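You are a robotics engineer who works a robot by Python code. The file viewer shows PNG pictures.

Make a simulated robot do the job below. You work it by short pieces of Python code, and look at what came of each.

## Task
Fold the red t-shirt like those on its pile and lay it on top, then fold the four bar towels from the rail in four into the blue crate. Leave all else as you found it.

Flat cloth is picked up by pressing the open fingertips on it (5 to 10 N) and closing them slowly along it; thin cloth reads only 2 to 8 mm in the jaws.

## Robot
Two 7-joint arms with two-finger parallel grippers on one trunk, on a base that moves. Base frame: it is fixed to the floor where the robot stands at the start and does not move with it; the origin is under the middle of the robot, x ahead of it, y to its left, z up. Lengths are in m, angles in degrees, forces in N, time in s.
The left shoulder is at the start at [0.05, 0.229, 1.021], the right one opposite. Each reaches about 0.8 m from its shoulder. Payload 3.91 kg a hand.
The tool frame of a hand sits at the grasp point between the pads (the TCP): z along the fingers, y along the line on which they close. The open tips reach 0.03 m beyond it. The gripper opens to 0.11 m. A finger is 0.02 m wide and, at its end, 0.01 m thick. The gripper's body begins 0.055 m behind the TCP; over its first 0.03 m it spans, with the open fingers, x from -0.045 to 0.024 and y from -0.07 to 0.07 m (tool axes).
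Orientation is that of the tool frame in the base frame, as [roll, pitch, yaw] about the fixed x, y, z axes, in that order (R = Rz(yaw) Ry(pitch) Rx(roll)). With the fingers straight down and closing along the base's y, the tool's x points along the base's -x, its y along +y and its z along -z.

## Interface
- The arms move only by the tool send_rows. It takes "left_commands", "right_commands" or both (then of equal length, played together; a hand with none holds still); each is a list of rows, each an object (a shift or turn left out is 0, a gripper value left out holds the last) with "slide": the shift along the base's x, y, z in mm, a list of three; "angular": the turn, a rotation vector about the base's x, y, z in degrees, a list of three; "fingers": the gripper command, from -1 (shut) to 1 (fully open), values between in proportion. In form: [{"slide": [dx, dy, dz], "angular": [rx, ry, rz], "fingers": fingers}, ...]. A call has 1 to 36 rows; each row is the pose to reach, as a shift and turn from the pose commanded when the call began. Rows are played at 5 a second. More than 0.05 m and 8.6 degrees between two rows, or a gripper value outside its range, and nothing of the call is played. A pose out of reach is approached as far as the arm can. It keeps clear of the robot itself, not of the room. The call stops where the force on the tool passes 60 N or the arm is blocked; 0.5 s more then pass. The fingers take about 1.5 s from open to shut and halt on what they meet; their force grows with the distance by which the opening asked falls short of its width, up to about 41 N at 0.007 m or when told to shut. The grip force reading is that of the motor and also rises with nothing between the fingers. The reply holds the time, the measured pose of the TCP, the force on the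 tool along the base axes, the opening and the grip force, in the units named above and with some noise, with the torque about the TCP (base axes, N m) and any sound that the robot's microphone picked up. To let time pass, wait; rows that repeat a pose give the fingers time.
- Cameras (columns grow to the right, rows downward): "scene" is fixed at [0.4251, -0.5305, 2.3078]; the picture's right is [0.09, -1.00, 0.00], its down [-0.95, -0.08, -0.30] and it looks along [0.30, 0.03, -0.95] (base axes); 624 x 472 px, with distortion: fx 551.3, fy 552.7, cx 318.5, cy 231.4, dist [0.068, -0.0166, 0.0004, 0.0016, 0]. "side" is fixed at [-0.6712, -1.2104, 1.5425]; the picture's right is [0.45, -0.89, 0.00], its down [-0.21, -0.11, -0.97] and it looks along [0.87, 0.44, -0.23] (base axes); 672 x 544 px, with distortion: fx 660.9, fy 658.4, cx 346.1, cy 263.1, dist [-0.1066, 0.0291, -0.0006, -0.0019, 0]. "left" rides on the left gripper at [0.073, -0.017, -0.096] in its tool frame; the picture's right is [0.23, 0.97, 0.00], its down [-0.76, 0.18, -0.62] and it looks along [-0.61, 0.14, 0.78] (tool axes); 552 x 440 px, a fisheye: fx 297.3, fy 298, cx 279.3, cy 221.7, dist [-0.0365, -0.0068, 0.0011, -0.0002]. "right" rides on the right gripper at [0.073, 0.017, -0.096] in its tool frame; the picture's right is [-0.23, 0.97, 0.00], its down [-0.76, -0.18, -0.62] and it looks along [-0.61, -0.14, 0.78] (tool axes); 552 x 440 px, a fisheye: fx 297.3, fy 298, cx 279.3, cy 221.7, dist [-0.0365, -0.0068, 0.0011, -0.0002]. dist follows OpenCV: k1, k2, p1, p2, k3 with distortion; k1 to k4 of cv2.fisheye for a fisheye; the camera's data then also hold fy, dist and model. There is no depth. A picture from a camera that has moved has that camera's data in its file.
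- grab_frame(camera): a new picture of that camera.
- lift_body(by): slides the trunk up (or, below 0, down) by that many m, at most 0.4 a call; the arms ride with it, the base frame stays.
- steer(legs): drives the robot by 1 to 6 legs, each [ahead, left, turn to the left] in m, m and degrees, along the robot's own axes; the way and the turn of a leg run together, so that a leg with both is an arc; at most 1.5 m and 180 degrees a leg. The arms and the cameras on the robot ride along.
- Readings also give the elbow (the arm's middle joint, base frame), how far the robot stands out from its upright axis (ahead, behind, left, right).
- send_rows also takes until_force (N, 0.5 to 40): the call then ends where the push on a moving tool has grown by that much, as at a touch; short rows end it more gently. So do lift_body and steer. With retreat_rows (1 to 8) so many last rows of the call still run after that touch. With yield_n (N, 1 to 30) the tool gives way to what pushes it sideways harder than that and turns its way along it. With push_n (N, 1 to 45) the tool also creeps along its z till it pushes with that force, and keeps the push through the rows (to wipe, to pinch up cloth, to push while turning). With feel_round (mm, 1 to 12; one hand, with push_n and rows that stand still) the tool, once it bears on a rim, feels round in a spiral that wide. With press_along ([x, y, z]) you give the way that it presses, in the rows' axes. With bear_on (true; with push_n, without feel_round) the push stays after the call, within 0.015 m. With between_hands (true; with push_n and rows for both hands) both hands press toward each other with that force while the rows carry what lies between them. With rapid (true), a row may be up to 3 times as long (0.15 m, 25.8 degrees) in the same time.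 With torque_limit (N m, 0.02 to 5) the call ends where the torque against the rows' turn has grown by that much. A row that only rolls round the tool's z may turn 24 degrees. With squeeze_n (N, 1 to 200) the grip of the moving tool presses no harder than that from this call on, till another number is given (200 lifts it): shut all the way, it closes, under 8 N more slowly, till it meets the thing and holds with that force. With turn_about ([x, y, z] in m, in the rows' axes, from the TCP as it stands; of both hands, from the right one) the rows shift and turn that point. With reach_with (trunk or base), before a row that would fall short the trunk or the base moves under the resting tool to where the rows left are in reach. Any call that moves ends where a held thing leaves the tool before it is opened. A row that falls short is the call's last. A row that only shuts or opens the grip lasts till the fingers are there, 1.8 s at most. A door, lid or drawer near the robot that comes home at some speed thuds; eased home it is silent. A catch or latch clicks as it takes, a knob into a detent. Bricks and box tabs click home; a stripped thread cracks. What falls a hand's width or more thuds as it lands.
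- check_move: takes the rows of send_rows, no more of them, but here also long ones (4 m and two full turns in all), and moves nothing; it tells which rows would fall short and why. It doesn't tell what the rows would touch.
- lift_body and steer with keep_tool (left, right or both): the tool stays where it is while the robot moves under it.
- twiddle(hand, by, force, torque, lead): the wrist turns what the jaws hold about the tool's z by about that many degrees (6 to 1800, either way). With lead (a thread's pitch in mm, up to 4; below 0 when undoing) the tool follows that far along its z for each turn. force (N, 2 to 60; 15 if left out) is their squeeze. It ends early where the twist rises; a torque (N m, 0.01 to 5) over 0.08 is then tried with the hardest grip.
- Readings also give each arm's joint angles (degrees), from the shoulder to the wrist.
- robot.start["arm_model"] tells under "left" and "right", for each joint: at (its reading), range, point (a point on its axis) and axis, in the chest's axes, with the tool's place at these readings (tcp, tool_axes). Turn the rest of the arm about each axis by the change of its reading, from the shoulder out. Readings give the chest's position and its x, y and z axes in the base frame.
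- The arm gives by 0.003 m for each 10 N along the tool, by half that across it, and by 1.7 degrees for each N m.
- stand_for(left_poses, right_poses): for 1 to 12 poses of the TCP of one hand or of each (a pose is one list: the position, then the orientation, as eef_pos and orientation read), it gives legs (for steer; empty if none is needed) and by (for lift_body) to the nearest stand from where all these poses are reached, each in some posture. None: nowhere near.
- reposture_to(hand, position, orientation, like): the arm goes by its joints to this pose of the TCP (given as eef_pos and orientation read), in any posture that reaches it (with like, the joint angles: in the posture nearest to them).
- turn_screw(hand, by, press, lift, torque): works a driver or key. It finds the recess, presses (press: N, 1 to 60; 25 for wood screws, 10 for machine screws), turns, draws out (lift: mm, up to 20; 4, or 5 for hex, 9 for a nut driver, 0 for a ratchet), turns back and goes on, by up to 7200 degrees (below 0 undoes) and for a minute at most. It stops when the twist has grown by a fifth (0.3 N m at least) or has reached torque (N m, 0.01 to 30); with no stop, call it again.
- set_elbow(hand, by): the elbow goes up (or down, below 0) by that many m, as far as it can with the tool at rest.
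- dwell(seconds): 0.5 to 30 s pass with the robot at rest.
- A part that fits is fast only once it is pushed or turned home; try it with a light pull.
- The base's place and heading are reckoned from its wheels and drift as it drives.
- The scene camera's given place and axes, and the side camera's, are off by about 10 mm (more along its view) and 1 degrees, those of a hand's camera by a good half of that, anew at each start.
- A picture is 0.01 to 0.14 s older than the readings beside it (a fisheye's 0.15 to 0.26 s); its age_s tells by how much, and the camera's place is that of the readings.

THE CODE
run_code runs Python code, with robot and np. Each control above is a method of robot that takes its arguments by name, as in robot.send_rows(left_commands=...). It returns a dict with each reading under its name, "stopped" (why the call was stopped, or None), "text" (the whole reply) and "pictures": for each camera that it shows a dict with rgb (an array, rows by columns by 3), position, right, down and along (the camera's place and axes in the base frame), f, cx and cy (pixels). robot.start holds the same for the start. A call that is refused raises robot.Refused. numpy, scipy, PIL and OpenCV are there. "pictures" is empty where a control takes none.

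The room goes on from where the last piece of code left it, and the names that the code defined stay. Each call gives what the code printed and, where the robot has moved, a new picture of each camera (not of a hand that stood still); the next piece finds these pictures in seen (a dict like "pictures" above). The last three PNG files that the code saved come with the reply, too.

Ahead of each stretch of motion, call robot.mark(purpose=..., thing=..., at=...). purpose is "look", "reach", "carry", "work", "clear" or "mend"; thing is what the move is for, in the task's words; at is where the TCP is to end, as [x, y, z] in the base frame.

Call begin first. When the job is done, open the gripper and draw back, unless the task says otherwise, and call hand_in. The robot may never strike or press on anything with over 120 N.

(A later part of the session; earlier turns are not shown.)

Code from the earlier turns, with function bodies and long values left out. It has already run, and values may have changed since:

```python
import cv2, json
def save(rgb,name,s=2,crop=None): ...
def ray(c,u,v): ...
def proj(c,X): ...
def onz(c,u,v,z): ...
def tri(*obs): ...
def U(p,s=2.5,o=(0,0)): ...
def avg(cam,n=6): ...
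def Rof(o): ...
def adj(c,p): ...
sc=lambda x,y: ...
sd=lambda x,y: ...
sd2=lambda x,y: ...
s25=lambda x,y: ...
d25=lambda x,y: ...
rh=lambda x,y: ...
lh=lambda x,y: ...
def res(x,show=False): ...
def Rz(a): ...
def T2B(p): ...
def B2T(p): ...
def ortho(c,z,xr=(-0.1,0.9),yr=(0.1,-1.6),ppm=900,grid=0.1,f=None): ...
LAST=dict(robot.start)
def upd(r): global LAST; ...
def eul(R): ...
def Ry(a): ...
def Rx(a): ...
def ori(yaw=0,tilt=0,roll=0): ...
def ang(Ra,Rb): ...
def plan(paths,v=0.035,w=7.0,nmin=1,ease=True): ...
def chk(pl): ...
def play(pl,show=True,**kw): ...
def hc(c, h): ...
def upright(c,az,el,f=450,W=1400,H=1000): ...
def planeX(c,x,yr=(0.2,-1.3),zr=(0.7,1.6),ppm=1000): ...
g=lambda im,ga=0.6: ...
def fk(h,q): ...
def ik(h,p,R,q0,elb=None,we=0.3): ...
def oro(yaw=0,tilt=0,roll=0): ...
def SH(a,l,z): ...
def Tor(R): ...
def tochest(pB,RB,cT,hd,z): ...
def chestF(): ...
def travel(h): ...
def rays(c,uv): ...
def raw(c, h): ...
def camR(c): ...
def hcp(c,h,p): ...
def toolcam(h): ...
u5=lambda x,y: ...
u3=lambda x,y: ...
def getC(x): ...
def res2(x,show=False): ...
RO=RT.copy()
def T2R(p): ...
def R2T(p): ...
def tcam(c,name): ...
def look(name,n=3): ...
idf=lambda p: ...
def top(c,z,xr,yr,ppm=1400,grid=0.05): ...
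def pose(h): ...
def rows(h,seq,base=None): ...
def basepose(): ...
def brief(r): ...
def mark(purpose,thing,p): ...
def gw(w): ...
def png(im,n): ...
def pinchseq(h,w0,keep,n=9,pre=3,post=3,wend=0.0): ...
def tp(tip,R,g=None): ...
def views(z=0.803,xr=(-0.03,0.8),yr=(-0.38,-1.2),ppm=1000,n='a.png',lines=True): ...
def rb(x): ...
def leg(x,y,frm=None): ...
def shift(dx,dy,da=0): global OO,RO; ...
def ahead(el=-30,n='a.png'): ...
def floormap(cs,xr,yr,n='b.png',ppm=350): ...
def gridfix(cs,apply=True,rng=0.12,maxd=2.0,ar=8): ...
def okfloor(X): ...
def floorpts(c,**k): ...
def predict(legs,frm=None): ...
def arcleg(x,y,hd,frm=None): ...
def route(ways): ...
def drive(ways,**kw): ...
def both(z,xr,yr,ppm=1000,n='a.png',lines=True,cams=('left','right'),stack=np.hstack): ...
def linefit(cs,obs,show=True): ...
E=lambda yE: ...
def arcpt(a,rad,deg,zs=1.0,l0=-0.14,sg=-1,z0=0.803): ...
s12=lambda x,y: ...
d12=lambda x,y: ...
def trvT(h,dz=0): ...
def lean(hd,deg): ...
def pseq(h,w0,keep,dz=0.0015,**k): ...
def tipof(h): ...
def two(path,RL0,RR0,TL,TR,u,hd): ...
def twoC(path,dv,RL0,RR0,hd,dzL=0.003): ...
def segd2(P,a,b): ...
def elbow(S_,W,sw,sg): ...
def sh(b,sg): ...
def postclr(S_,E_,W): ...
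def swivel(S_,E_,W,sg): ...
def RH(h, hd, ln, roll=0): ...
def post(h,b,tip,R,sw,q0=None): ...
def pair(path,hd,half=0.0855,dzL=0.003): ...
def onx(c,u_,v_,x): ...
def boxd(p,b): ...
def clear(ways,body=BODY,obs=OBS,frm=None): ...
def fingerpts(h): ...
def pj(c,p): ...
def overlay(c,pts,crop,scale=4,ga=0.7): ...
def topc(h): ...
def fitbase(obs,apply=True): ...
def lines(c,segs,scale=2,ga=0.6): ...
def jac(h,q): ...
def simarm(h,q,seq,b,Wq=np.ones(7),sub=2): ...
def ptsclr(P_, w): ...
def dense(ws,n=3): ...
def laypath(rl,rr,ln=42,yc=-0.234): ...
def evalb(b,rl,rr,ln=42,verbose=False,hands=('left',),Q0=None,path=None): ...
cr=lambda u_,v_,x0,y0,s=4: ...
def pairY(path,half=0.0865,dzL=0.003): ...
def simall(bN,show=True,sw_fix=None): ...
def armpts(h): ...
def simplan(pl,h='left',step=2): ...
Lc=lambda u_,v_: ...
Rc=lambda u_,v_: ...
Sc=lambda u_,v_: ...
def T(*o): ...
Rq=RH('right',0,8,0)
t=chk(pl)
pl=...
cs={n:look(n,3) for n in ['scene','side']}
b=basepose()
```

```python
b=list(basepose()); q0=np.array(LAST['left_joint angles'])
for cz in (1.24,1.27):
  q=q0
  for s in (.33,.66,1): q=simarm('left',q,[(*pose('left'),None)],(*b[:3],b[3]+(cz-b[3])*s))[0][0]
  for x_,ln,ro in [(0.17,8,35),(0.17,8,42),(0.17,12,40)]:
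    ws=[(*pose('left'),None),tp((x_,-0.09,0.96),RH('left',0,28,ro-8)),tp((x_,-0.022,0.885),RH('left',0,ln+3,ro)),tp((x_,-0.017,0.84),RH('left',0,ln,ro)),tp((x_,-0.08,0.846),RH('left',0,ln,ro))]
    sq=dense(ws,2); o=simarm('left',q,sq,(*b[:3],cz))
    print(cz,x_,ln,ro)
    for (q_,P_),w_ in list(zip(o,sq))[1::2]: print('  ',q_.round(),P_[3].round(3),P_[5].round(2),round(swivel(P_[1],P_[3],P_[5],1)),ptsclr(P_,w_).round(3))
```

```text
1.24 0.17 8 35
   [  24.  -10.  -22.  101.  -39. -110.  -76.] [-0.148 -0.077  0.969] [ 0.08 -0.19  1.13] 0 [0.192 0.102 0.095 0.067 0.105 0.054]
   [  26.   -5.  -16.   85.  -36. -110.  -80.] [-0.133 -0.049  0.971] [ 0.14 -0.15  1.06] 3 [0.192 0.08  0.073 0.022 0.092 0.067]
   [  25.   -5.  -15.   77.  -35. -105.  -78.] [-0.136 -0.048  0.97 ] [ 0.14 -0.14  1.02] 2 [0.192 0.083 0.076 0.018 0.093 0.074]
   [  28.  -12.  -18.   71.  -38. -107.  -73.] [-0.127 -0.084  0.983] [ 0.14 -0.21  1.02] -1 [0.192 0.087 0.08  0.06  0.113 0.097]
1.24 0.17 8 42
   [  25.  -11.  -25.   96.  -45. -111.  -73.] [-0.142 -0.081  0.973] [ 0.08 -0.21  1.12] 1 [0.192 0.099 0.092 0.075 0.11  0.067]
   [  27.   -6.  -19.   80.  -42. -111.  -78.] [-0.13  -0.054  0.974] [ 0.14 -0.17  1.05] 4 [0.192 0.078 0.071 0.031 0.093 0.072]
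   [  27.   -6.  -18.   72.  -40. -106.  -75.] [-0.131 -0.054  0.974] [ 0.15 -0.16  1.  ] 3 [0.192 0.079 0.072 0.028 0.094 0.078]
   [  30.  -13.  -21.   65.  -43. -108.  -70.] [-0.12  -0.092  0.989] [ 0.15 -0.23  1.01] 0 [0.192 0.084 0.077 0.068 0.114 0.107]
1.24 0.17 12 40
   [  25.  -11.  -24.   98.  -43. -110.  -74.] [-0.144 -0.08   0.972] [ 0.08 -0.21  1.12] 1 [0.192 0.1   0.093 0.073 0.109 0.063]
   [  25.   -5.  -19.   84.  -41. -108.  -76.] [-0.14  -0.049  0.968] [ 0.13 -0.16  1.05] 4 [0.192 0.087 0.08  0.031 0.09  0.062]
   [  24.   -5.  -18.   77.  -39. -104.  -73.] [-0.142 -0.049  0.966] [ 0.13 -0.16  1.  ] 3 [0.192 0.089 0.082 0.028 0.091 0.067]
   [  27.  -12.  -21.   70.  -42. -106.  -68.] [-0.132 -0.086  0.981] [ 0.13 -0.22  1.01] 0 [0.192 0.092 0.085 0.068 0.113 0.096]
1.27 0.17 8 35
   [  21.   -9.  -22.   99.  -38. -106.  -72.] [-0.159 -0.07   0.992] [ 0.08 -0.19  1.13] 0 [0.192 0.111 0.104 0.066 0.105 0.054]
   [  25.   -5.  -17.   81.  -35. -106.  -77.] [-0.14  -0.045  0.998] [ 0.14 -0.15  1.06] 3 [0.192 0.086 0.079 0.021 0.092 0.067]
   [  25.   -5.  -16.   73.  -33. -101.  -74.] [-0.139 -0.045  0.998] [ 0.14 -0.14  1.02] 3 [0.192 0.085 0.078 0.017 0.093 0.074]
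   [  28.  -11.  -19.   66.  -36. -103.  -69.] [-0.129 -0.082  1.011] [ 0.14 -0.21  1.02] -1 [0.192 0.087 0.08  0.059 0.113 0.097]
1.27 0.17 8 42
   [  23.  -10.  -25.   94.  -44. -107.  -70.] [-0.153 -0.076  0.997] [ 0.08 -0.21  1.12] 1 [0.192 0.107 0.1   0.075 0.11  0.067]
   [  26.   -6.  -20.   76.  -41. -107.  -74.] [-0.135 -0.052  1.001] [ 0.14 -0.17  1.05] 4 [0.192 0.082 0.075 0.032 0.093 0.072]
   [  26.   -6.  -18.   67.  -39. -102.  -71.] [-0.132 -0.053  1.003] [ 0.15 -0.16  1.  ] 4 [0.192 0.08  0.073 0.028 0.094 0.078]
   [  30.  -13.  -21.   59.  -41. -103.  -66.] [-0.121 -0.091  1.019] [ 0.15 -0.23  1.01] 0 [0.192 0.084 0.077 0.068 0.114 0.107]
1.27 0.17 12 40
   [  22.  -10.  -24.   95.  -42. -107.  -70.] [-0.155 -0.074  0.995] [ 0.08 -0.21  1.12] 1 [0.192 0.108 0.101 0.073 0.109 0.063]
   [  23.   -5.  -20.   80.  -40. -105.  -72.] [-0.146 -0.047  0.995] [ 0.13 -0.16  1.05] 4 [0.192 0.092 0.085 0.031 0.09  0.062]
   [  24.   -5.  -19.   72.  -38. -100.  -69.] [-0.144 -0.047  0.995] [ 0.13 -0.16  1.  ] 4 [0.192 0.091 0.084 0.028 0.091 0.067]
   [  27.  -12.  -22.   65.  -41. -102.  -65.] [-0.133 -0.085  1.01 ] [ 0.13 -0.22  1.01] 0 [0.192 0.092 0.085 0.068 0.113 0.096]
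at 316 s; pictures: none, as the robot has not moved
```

```python
Rl=RH('left',0,11,40)
mark('reach','red t-shirt, left edge',tp((0.17,-0.02,0.84),Rl)[0])
r=upd(robot.lift_body(by=0.10,keep_tool='both')); brief(r)
pl=plan({'left':[tp((0.17,-0.09,0.96),RH('left',0,28,32),gw(0.04)),tp((0.17,-0.024,0.885),RH('left',0,14,40),gw(0.04)),tp((0.17,-0.02,0.84),Rl,gw(0.04))]},v=0.025,w=5)
simplan(pl,'left',3); t=chk(pl); print(t)
```

```text
t=317.1 stop=None
 l T[ 0.1177 -0.1531  1.0801] rpyT[126.9  -9.7 103. ] F[ 0.5  0.3 -1.3] w=0.0348 gf=0.1 elbT[-0.13 -0.11  0.93] q[29, -16, -31, 123, -45, -113, -78]
 r T[ 0.1649 -0.3601  0.8747] rpyT[-172.2    0.2  -89.9] F[ 0.1 -1.2  0. ] w=0.0552 gf=0.1 elbT[-0.09 -0.54  0.97] q[44, 14, -42, 87, 35, -105, -51]
 baseT [-0.345 -0.235 -2.67   1.176] out [0.57, 0.3, 0.3, 0.36]
 left hand out of reach, approached as far as the arm can: row 1 | stops so far: 1
l 0 [  29.  -16.  -31.  121.  -45. -114.  -79.] [-0.128 -0.11   0.928] [-0.02 -0.21  1.19] 3 [0.192 0.101 0.094 0.104 0.107 0.051]
l 3 [  31.  -15.  -26.  110.  -45. -116.  -80.] [-0.12  -0.102  0.93 ] [ 0.04 -0.21  1.16] 2 [0.192 0.089 0.082 0.087 0.112 0.057]
l 6 [  31.  -12.  -22.  100.  -45. -118.  -82.] [-0.115 -0.088  0.928] [ 0.09 -0.2   1.12] 2 [0.192 0.078 0.071 0.066 0.107 0.062]
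l 9 [  29.   -7.  -19.   92.  -44. -117.  -85.] [-0.119 -0.058  0.918] [ 0.12 -0.17  1.06] 4 [0.192 0.069 0.062 0.033 0.092 0.061]
l 12 [  27.   -6.  -17.   84.  -42. -112.  -82.] [-0.128 -0.055  0.912] [ 0.14 -0.16  1.01] 3 [0.192 0.077 0.07  0.029 0.092 0.07 ]
every row is in reach
at 317 s; pictures: scene, side
```

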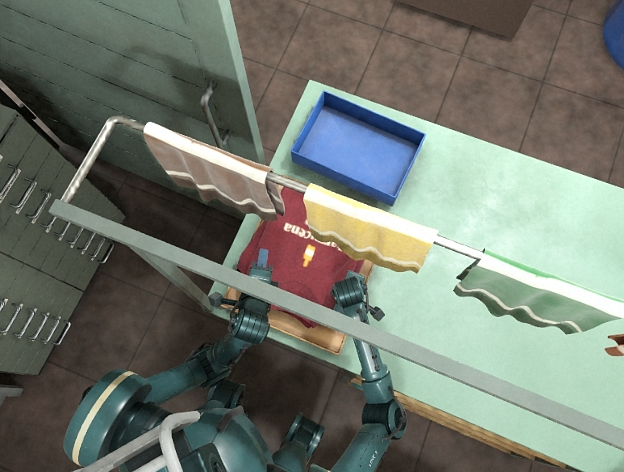

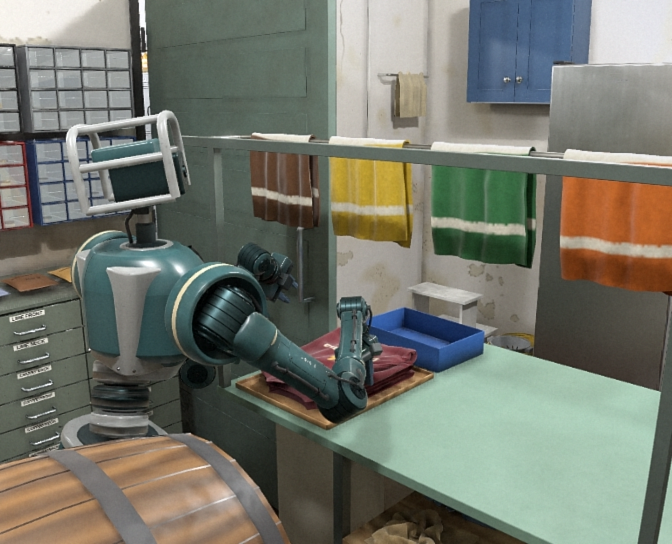

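```python
r=upd(robot.lift_body(by=0.085,keep_tool='right')); brief(r)
pl=plan({'left':[tp((0.17,-0.10,0.98),RH('left',0,30,30),gw(0.04)),tp((0.17,-0.024,0.885),RH('left',0,14,40),gw(0.04)),tp((0.17,-0.02,0.84),Rl,gw(0.04))]},v=0.028,w=5)
simplan(pl,'left',2); t=chk(pl); print(t)
```

```text
t=318.9 stop=None
 l T[ 0.1173 -0.1531  1.1659] rpyT[126.9  -9.6 103. ] F[ 0.7  0.2 -0.8] w=0.0348 gf=0.1 elbT[-0.13 -0.11  1.01] q[29, -16, -31, 123, -45, -113, -79]
 r T[ 0.1644 -0.3597  0.8746] rpyT[-172.2    0.2  -89.9] F[ 0.1 -0.9  0.1] w=0.0552 gf=0.1 elbT[-0.11 -0.53  1.03] q[39, 13, -46, 78, 31, -92, -53]
 baseT [-0.345 -0.235 -2.67   1.262] out [0.57, 0.3, 0.3, 0.36]
 stops so far: 1
l 0 [  28.  -16.  -31.  122.  -45. -113.  -78.] [-0.133 -0.109  1.01 ] [-0.02 -0.21  1.27] 2 [0.192 0.104 0.097 0.106 0.108 0.052]
l 2 [  26.  -14.  -29.  115.  -44. -111.  -76.] [-0.144 -0.1    1.   ] [ 0.01 -0.22  1.23] 1 [0.192 0.109 0.102 0.101 0.114 0.057]
l 4 [  24.  -13.  -27.  107.  -44. -109.  -74.] [-0.149 -0.091  0.995] [ 0.04 -0.21  1.19] 0 [0.192 0.11  0.103 0.091 0.116 0.061]
l 6 [  23.  -11.  -24.   99.  -43. -108.  -73.] [-0.151 -0.084  0.992] [ 0.07 -0.21  1.15] 0 [0.192 0.108 0.101 0.08  0.114 0.064]
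l 8 [  23.   -9.  -22.   93.  -42. -108.  -74.] [-0.15  -0.069  0.988] [ 0.1  -0.19  1.11] 1 [0.192 0.102 0.095 0.06  0.101 0.059]
l 10 [  24.   -6.  -19.   85.  -41. -106.  -75.] [-0.146 -0.053  0.987] [ 0.12 -0.17  1.06] 3 [0.192 0.093 0.086 0.036 0.092 0.06 ]
l 12 [  24.   -6.  -18.   75.  -40. -102.  -72.] [-0.143 -0.052  0.989] [ 0.14 -0.16  1.02] 3 [0.192 0.09  0.083 0.031 0.092 0.069]
l 13 [  24.   -6.  -18.   72.  -39. -101.  -71.] [-0.142 -0.052  0.989] [ 0.14 -0.16  1.01] 3 [0.192 0.089 0.082 0.03  0.092 0.07 ]
every row is in reach
at 319 s; pictures: scene, left, side
```

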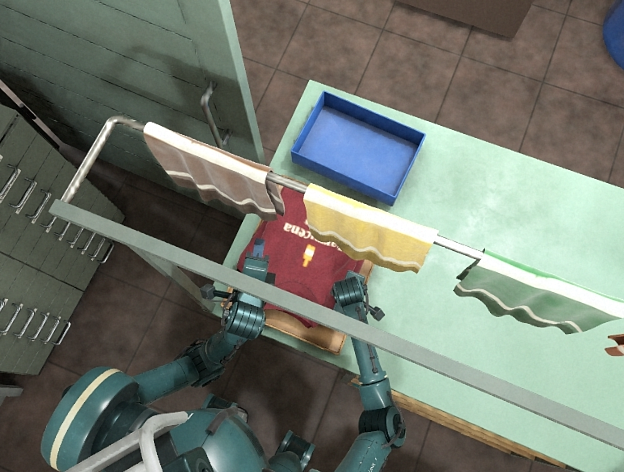

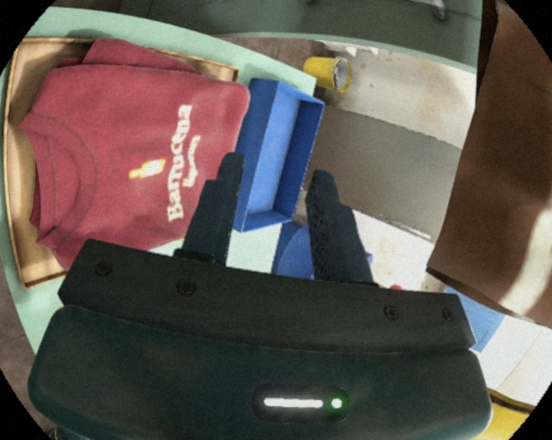

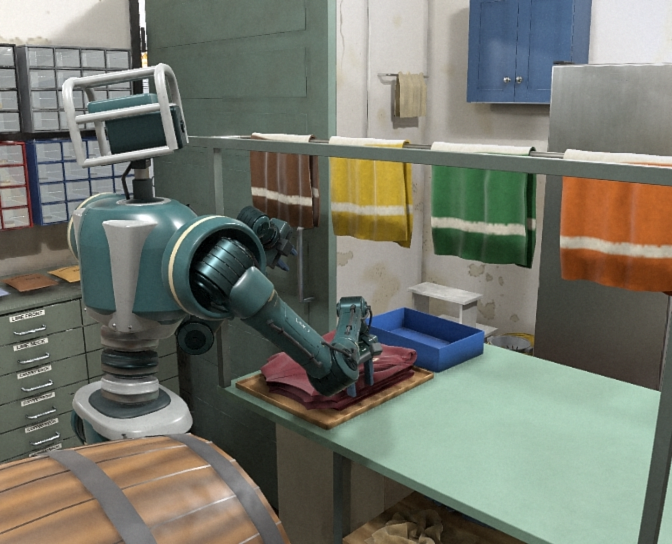

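```python
pl=plan({'left':[tp((0.168,-0.10,0.98),RH('left',0,30,30),gw(0.04)),tp((0.168,-0.022,0.885),RH('left',0,14,40),gw(0.04)),tp((0.168,-0.016,0.835),Rl,gw(0.04))]},v=0.028,w=5)
r=play(pl)
cs={n:look(n,3) for n in ['scene','side']}
png(overlay(cs['scene'],fingerpts('left'),(190,190,390,360),5),'a.png')
```

```text
t=322.1 stop=None
 l T[ 0.1638 -0.0355  0.8575] rpyT[166.  -39.4  99.1] F[ 1.7 -1.  -1.5] w=0.0396 gf=0.0 elbT[-0.14 -0.04  0.99] q[24, -4, -20, 72, -37, -101, -70]
 r T[ 0.1646 -0.3597  0.8752] rpyT[-172.2    0.3  -90. ] F[ 0.  -1.2 -0.2] w=0.0552 gf=0.1 elbT[-0.11 -0.53  1.03] q[39, 13, -46, 79, 31, -92, -53]
 baseT [-0.345 -0.235 -2.67   1.261] out [0.57, 0.3, 0.3, 0.36]
 left joints allow a turn about the tool's z of: [150.0, -40.0] | stops so far: 1
at 322 s; pictures: scene, left, side, a.png
```

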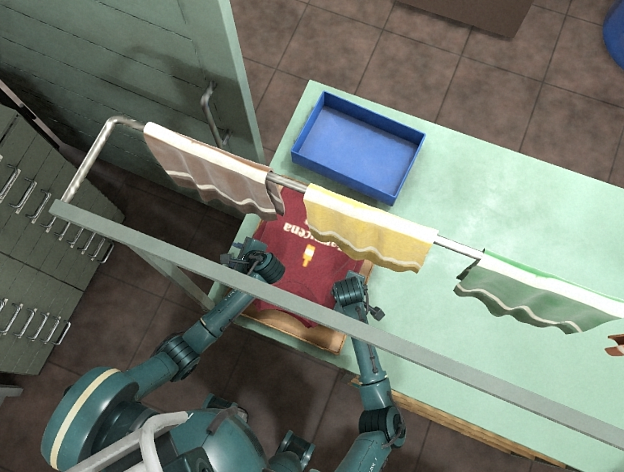

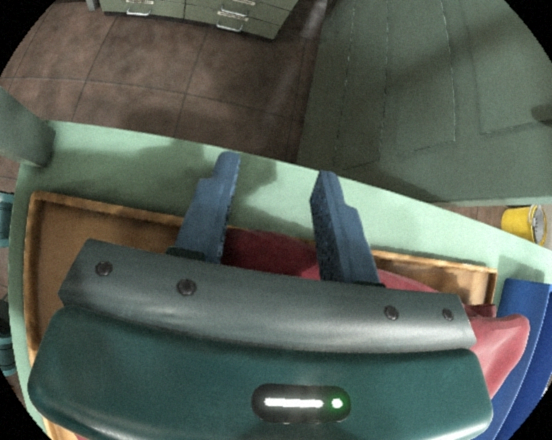

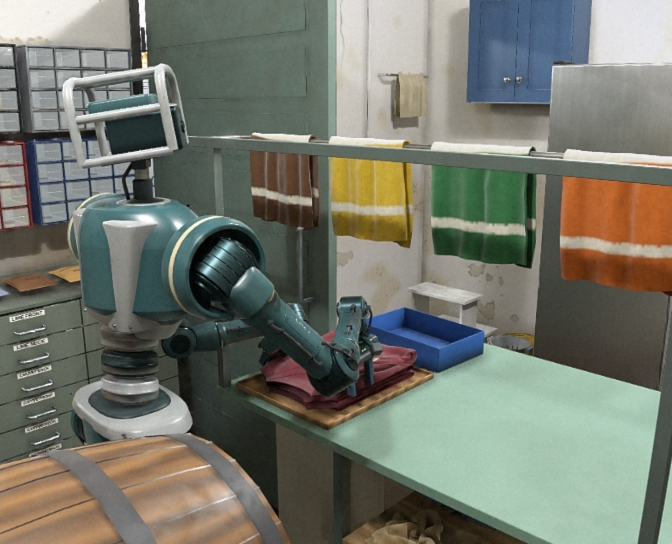

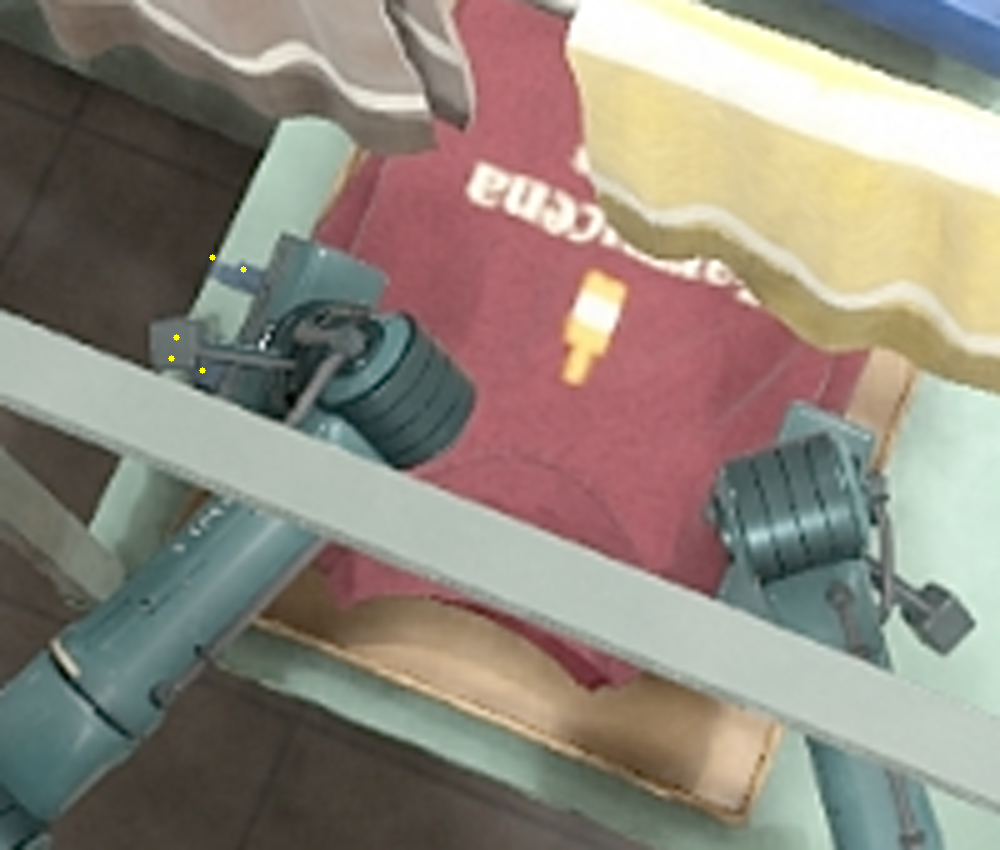

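```python
Rl2=RH('left',0,10,30)
pl=plan({'left':[tp((0.172,-0.045,0.834),RH('left',0,11,37)),tp((0.172,-0.068,0.837),RH('left',0,10,33)),tp((0.172,-0.088,0.848),Rl2)]},v=0.007,ease=False)
simplan(pl,'left',4)
mark('work','red t-shirt, left edge',pl['left'][-1][0]); r=play(pl,until_force=5)
cs={n:look(n,3) for n in ['scene','side']}
png(top(cs['scene'],0.85,(-0.05,0.47),(0.02,-0.44),1600),'a.png')
png(cv2.resize(g(cs['side']['rgb'][290:450,220:460],.7),None,fx=4,fy=4,interpolation=cv2.INTER_CUBIC),'b.png')
```

```text
l 0 [  25.   -5.  -19.   71.  -37. -101.  -70.] [-0.14  -0.048  0.989] [ 0.14 -0.16  1.  ] 4 [0.192 0.087 0.08  0.028 0.092 0.07 ]
l 4 [  26.   -7.  -19.   70.  -36. -101.  -69.] [-0.137 -0.061  0.993] [ 0.14 -0.18  1.01] 2 [0.192 0.087 0.08  0.041 0.102 0.079]
l 8 [  26.  -10.  -18.   71.  -34. -102.  -70.] [-0.135 -0.074  0.996] [ 0.14 -0.19  1.02] 0 [0.192 0.09  0.083 0.052 0.111 0.088]
l 10 [  27.  -11.  -18.   73.  -33. -103.  -71.] [-0.135 -0.079  0.998] [ 0.14 -0.2   1.04] -1 [0.192 0.091 0.084 0.057 0.116 0.091]
t=324.2 stop=stopped in row 6 (left hand): the force on the tool changed by as much as was asked; the commanded pose now lies on the row's line, as far along as the tool got
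 l T[ 0.1676 -0.0663  0.8583] rpyT[166.5 -35.6  97.8] F[ 1.6 -0.3 -0.6] w=0.0396 gf=0.1 elbT[-0.14 -0.06  0.99] q[25, -7, -19, 71, -36, -101, -69]
 r T[ 0.1645 -0.3602  0.8756] rpyT[-172.2    0.2  -89.9] F[ 0.6 -2.9  0.5] w=0.0552 gf=0.1 elbT[-0.11 -0.53  1.03] q[39, 13, -46, 79, 31, -93, -53]
 baseT [-0.345 -0.235 -2.676  1.261] out [0.57, 0.3, 0.3, 0.36]
 left joints allow a turn about the tool's z of: [150.0, -20.0] | stops so far: 1 | stopped in row 6 (left hand): the force on the tool changed by as much as was asked; the commanded pose now lies on the row's line, as far along as the tool got
at 324 s; pictures: scene, left, side, a.png, b.png
```

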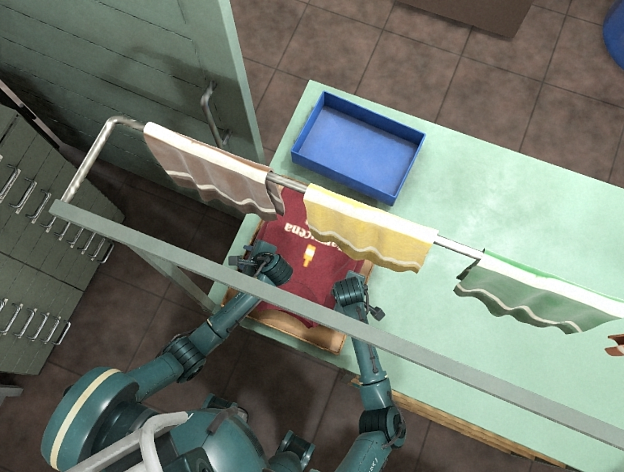

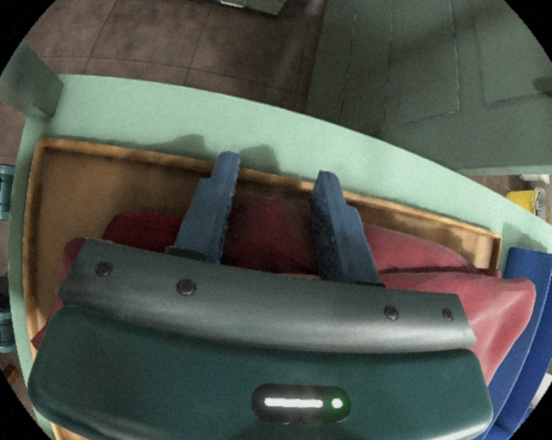

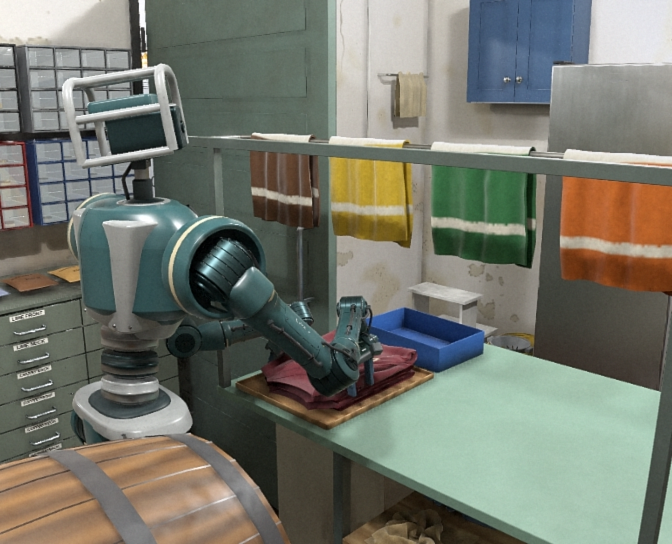

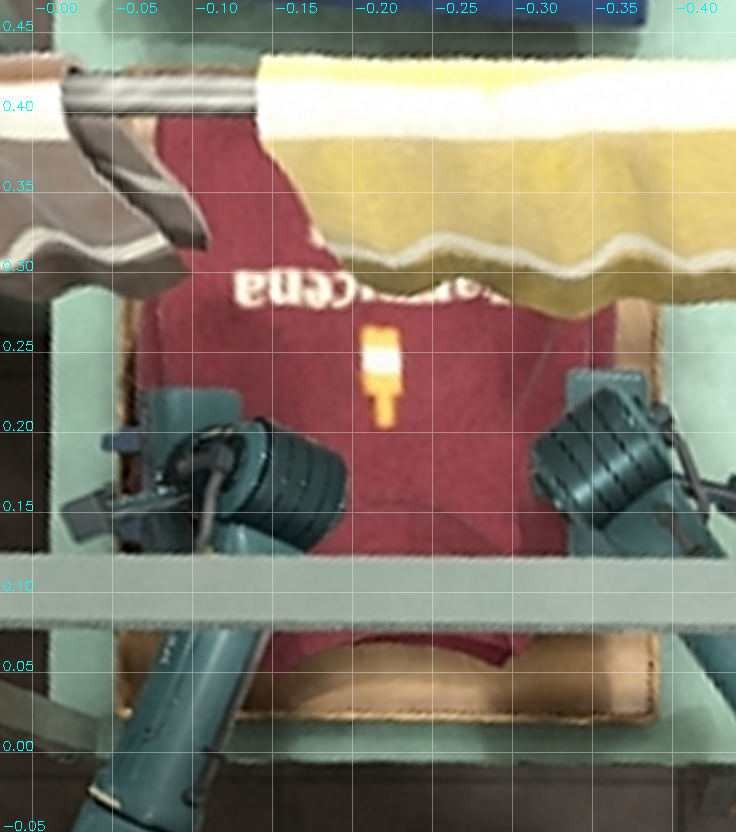

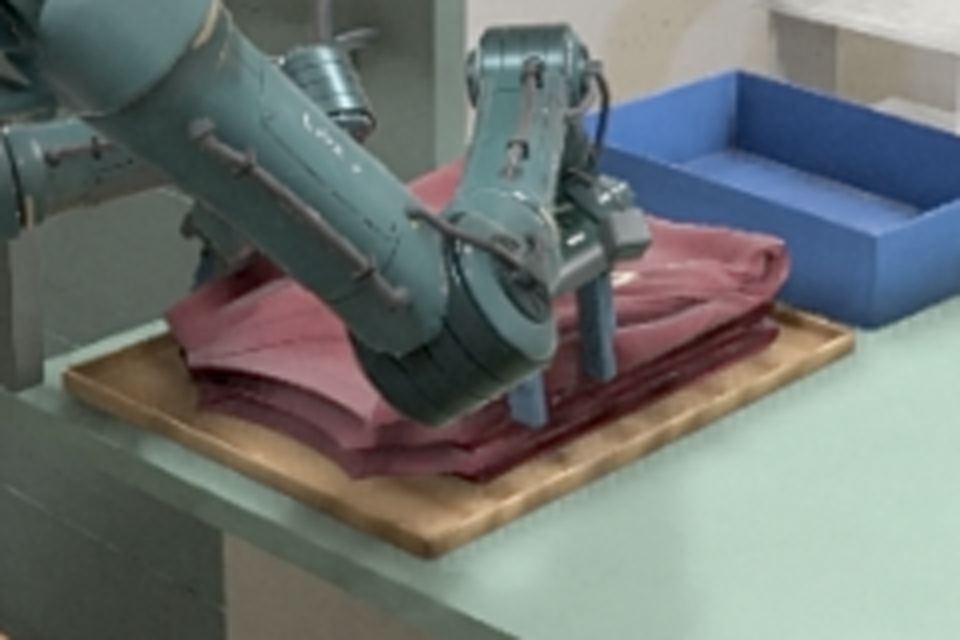

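```python
pl=plan({'left':[tp((0.172,-0.068,0.839),RH('left',0,10,33)),tp((0.172,-0.090,0.850),Rl2)]},v=0.005,ease=False)
r=play(pl,until_force=10)
cs={n:look(n,3) for n in ['scene','side']}
png(top(cs['scene'],0.85,(-0.05,0.47),(0.02,-0.44),1600),'a.png')
png(cv2.resize(g(cs['side']['rgb'][290:450,220:460],.7),None,fx=4,fy=4,interpolation=cv2.INTER_CUBIC),'b.png')
```

```text
t=325.6 stop=stopped in row 4 (left hand): the force on the tool changed by as much as was asked; the commanded pose now lies on the row's line, as far along as the tool got
 l T[ 0.1673 -0.0743  0.8603] rpyT[167.7 -33.2  96.7] F[ 1.5 -0.2 -1. ] w=0.0396 gf=0.2 elbT[-0.14 -0.06  0.99] q[26, -8, -19, 72, -34, -101, -70]
 r T[ 0.1649 -0.3618  0.8762] rpyT[-172.2   -0.2  -89.8] F[ 0.4 -1.9  1.5] w=0.0552 gf=0.0 elbT[-0.11 -0.53  1.03] q[39, 14, -46, 79, 31, -93, -53]
 baseT [-0.345 -0.235 -2.681  1.261] out [0.57, 0.3, 0.3, 0.36]
 left joints allow a turn about the tool's z of: [150.0, -20.0] | stops so far: 1 | stopped in row 4 (left hand): the force on the tool changed by as much as was asked; the commanded pose now lies on the row's line, as far along as the tool got
at 326 s; pictures: scene, left, side, a.png, b.png
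```

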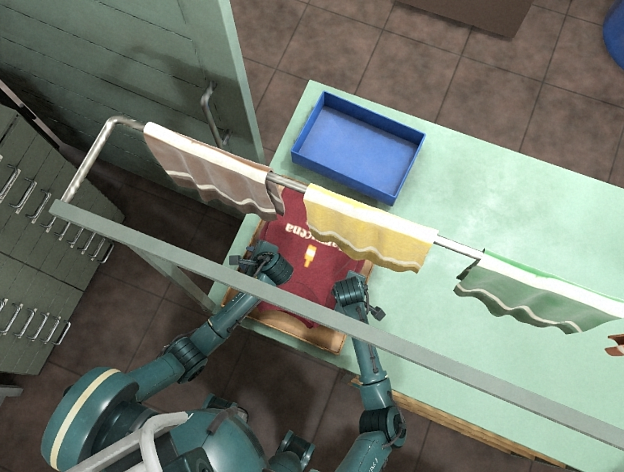

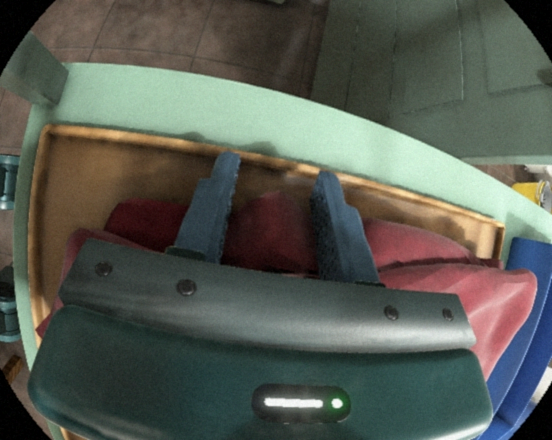

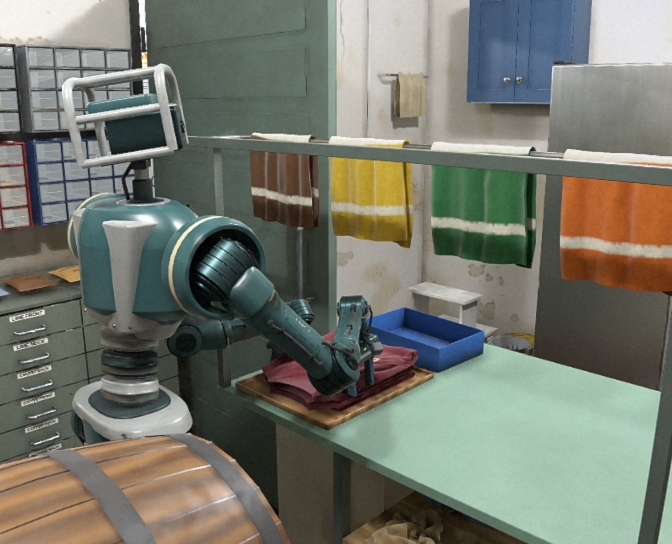

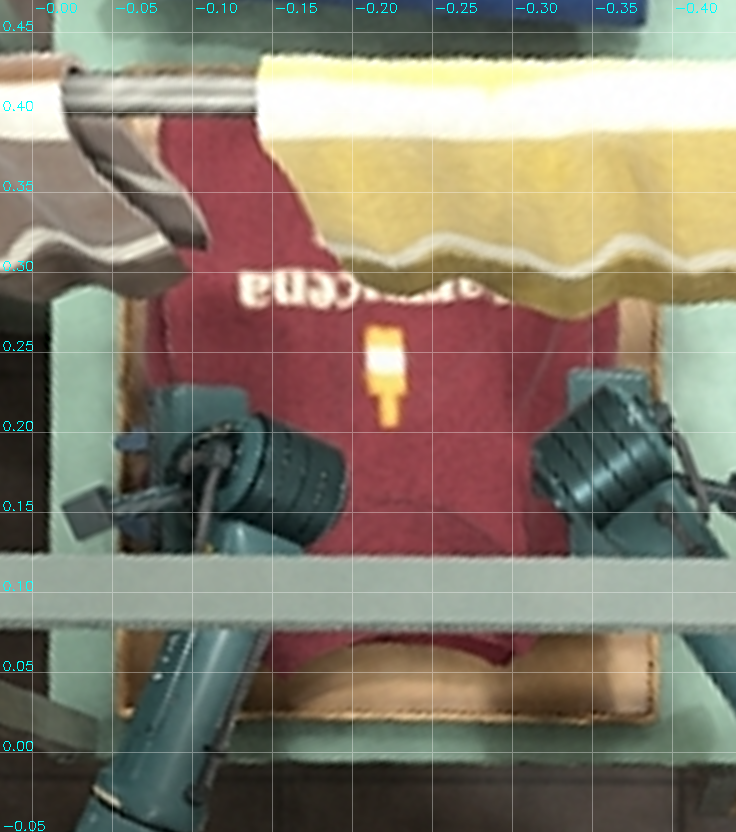

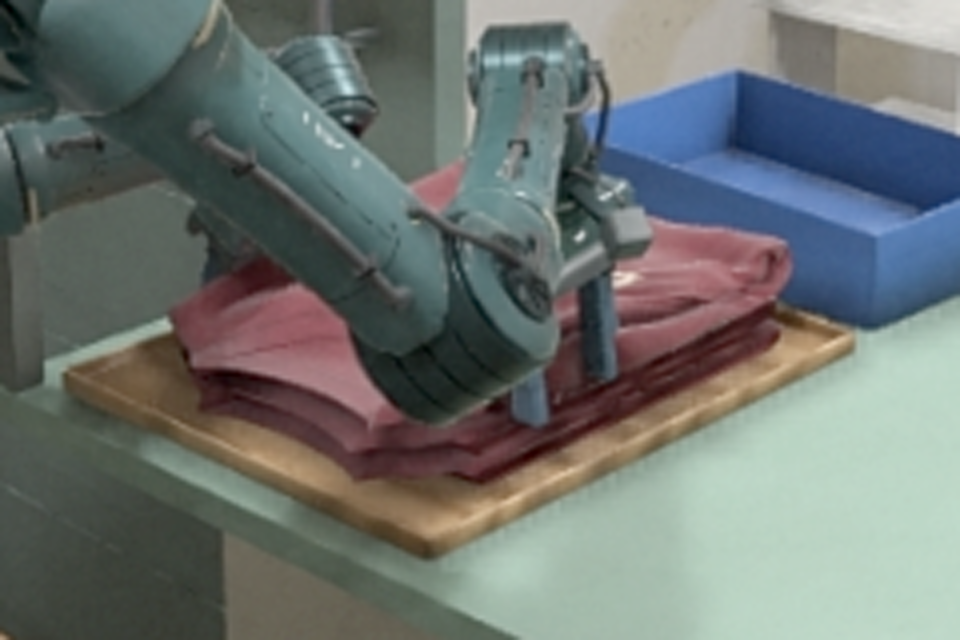

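```python
t0=tipof('left'); print(t0)
pl=plan({'left':[tp(t0+[0,-0.011,0.017],RH('left',0,7,32)),tp(t0+[0,-0.024,0.022],RH('left',0,5,30)),tp(t0+[0,-0.042,0.022],RH('left',0,5,30))]},v=0.004,ease=False)
simplan(pl,'left',6)
r=play(pl,push_n=3.5,press_along=[float(x) for x in RO@np.array([0,-0.2,-0.98])])
print(tipof('left'))
cs={n:look(n,3) for n in ['scene','side']}
png(top(cs['scene'],0.85,(-0.05,0.47),(0.02,-0.44),1600),'a.png')
png(cv2.resize(g(cs['side']['rgb'][290:450,220:460],.7),None,fx=4,fy=4,interpolation=cv2.INTER_CUBIC),'b.png')
```

```text
[ 0.1718 -0.0576  0.8358]
l 0 [  26.   -8.  -18.   72.  -34. -102.  -71.] [-0.135 -0.064  0.994] [ 0.14 -0.18  1.02] 1 [0.192 0.087 0.08  0.042 0.104 0.082]
l 6 [  29.  -10.  -17.   71.  -32. -106.  -74.] [-0.123 -0.075  1.004] [ 0.15 -0.19  1.04] 0 [0.192 0.079 0.072 0.046 0.112 0.095]
l 12 [  31.  -12.  -17.   68.  -32. -107.  -72.] [-0.118 -0.089  1.011] [ 0.16 -0.21  1.05] -1 [0.192 0.081 0.074 0.06  0.124 0.108]
t=328.8 stop=None
 l T[ 0.1699 -0.113   0.8697] rpyT[174.2 -30.4  93.2] F[1.3 6.6 1.1] w=0.0396 gf=0.1 elbT[-0.12 -0.09  1.01] q[30, -12, -18, 65, -32, -105, -71]
 r T[ 0.1654 -0.3614  0.8773] rpyT[-172.3   -0.2  -89.8] F[ 0.1 -2.5  3. ] w=0.0552 gf=0.0 elbT[-0.1  -0.53  1.03] q[39, 14, -46, 78, 31, -93, -53]
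 baseT [-0.345 -0.234 -2.658  1.261] out [0.57, 0.3, 0.3, 0.36]
 left joints allow a turn about the tool's z of: [140.0, -70.0] | stops so far: 1
[ 0.1721 -0.0978  0.844 ]
at 329 s; pictures: scene, left, side, a.png, b.png
```

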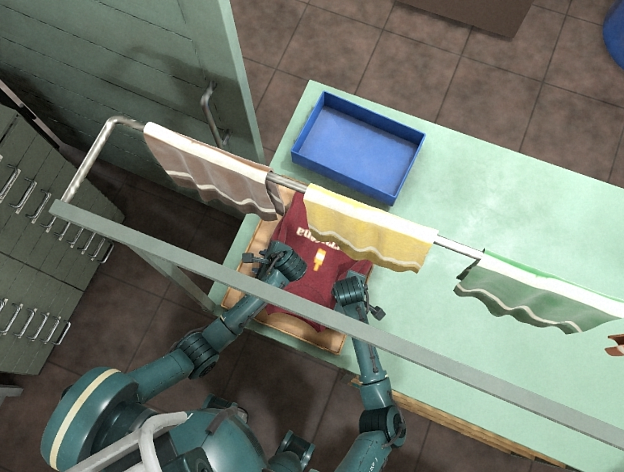

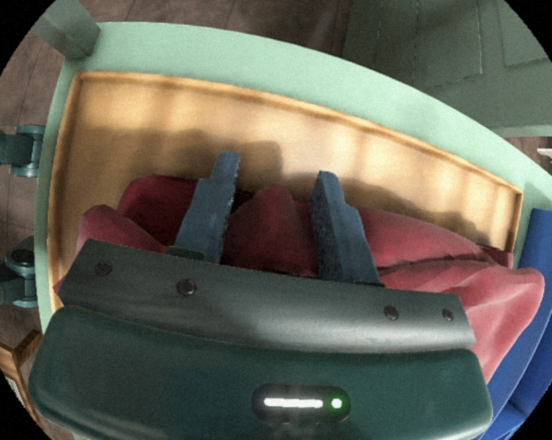

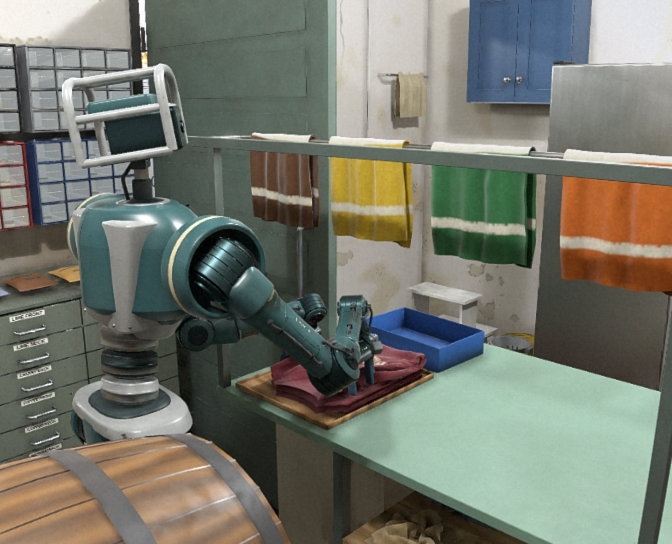

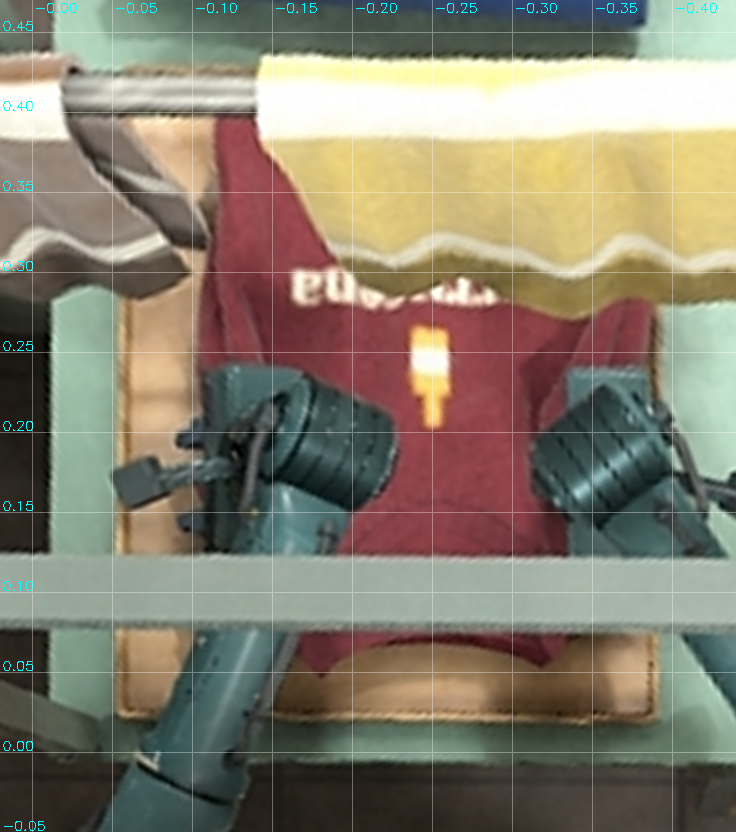

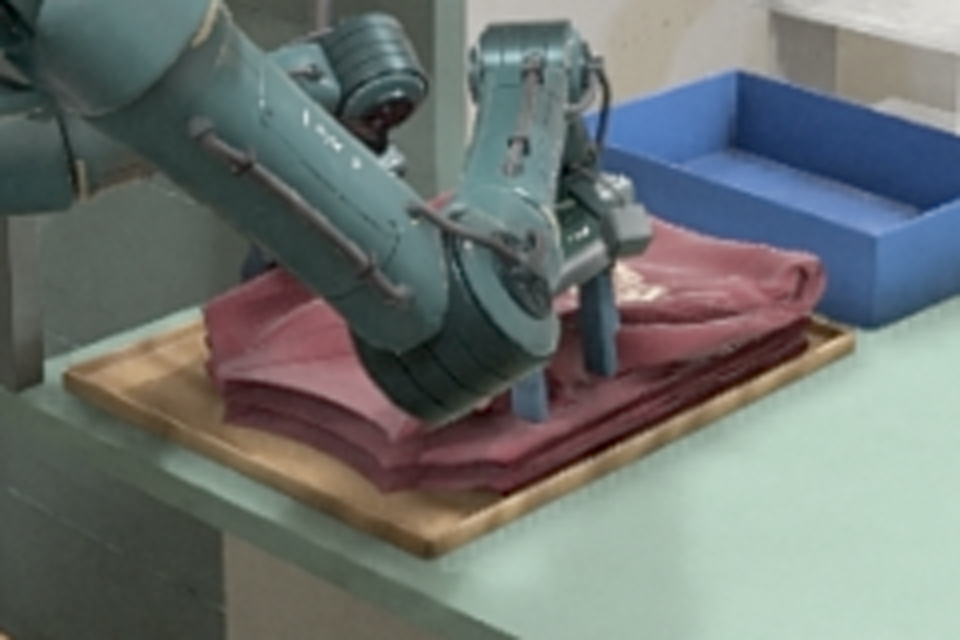

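```python
tL=tipof('left'); tR=tipof('right'); print(tL,tR)
Rr2=RH('right',0,4,0); Rl3=RH('left',0,5,30)
mark('mend','pile of t-shirts, back to its place',tp((0.215,-0.42,0.827),Rr2)[0])
pl=plan({'right':[tp(tR+[0,-0.008,0.008],Rq),tp((0.195,-0.41,0.853),Rr2,gw(0.08)),tp((0.215,-0.421,0.84),Rr2,gw(0.08)),tp((0.215,-0.421,0.827),Rr2,gw(0.08))],
 'left':[tp(tL+[0,0.003,0.004],Rl3),tp(tL+[0,0.003,0.010],Rl3),tp(tL+[0,0.003,0.014],Rl3),tp(tL+[0,0.003,0.015],Rl3)]},v=0.013)
r=play(pl)
cs={n:look(n,3) for n in ['scene','side']}
png(top(cs['scene'],0.85,(-0.05,0.47),(0.02,-0.44),1600),'a.png')
png(cv2.resize(g(cs['side']['rgb'][290:450,220:460],.7),None,fx=4,fy=4,interpolation=cv2.INTER_CUBIC),'b.png')
```

```text
[ 0.1721 -0.0978  0.844 ] [ 0.1694 -0.3615  0.8476]
t=330.9 stop=None
 l T[ 0.1695 -0.1139  0.8845] rpyT[174.1 -29.   92.8] F[ 1.2 -0.9 -1.3] w=0.0396 gf=0.0 elbT[-0.12 -0.09  1.01] q[30, -12, -17, 69, -31, -107, -73]
 r T[ 0.2126 -0.4208  0.8554] rpyT[-176.     0.1  -90.1] F[-0.1 -0.6 -0.1] w=0.0801 gf=0.1 elbT[-0.08 -0.53  1.06] q[46, 13, -43, 59, 36, -87, -66]
 baseT [-0.345 -0.235 -2.67   1.261] out [0.62, 0.3, 0.3, 0.36]
 left joints allow a turn about the tool's z of: [140.0, -70.0] | right joints allow a turn about the tool's z of: [270.0, -110.0] | stops so far: 1
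at 331 s; pictures: scene, right, left, side, a.png, b.png
```

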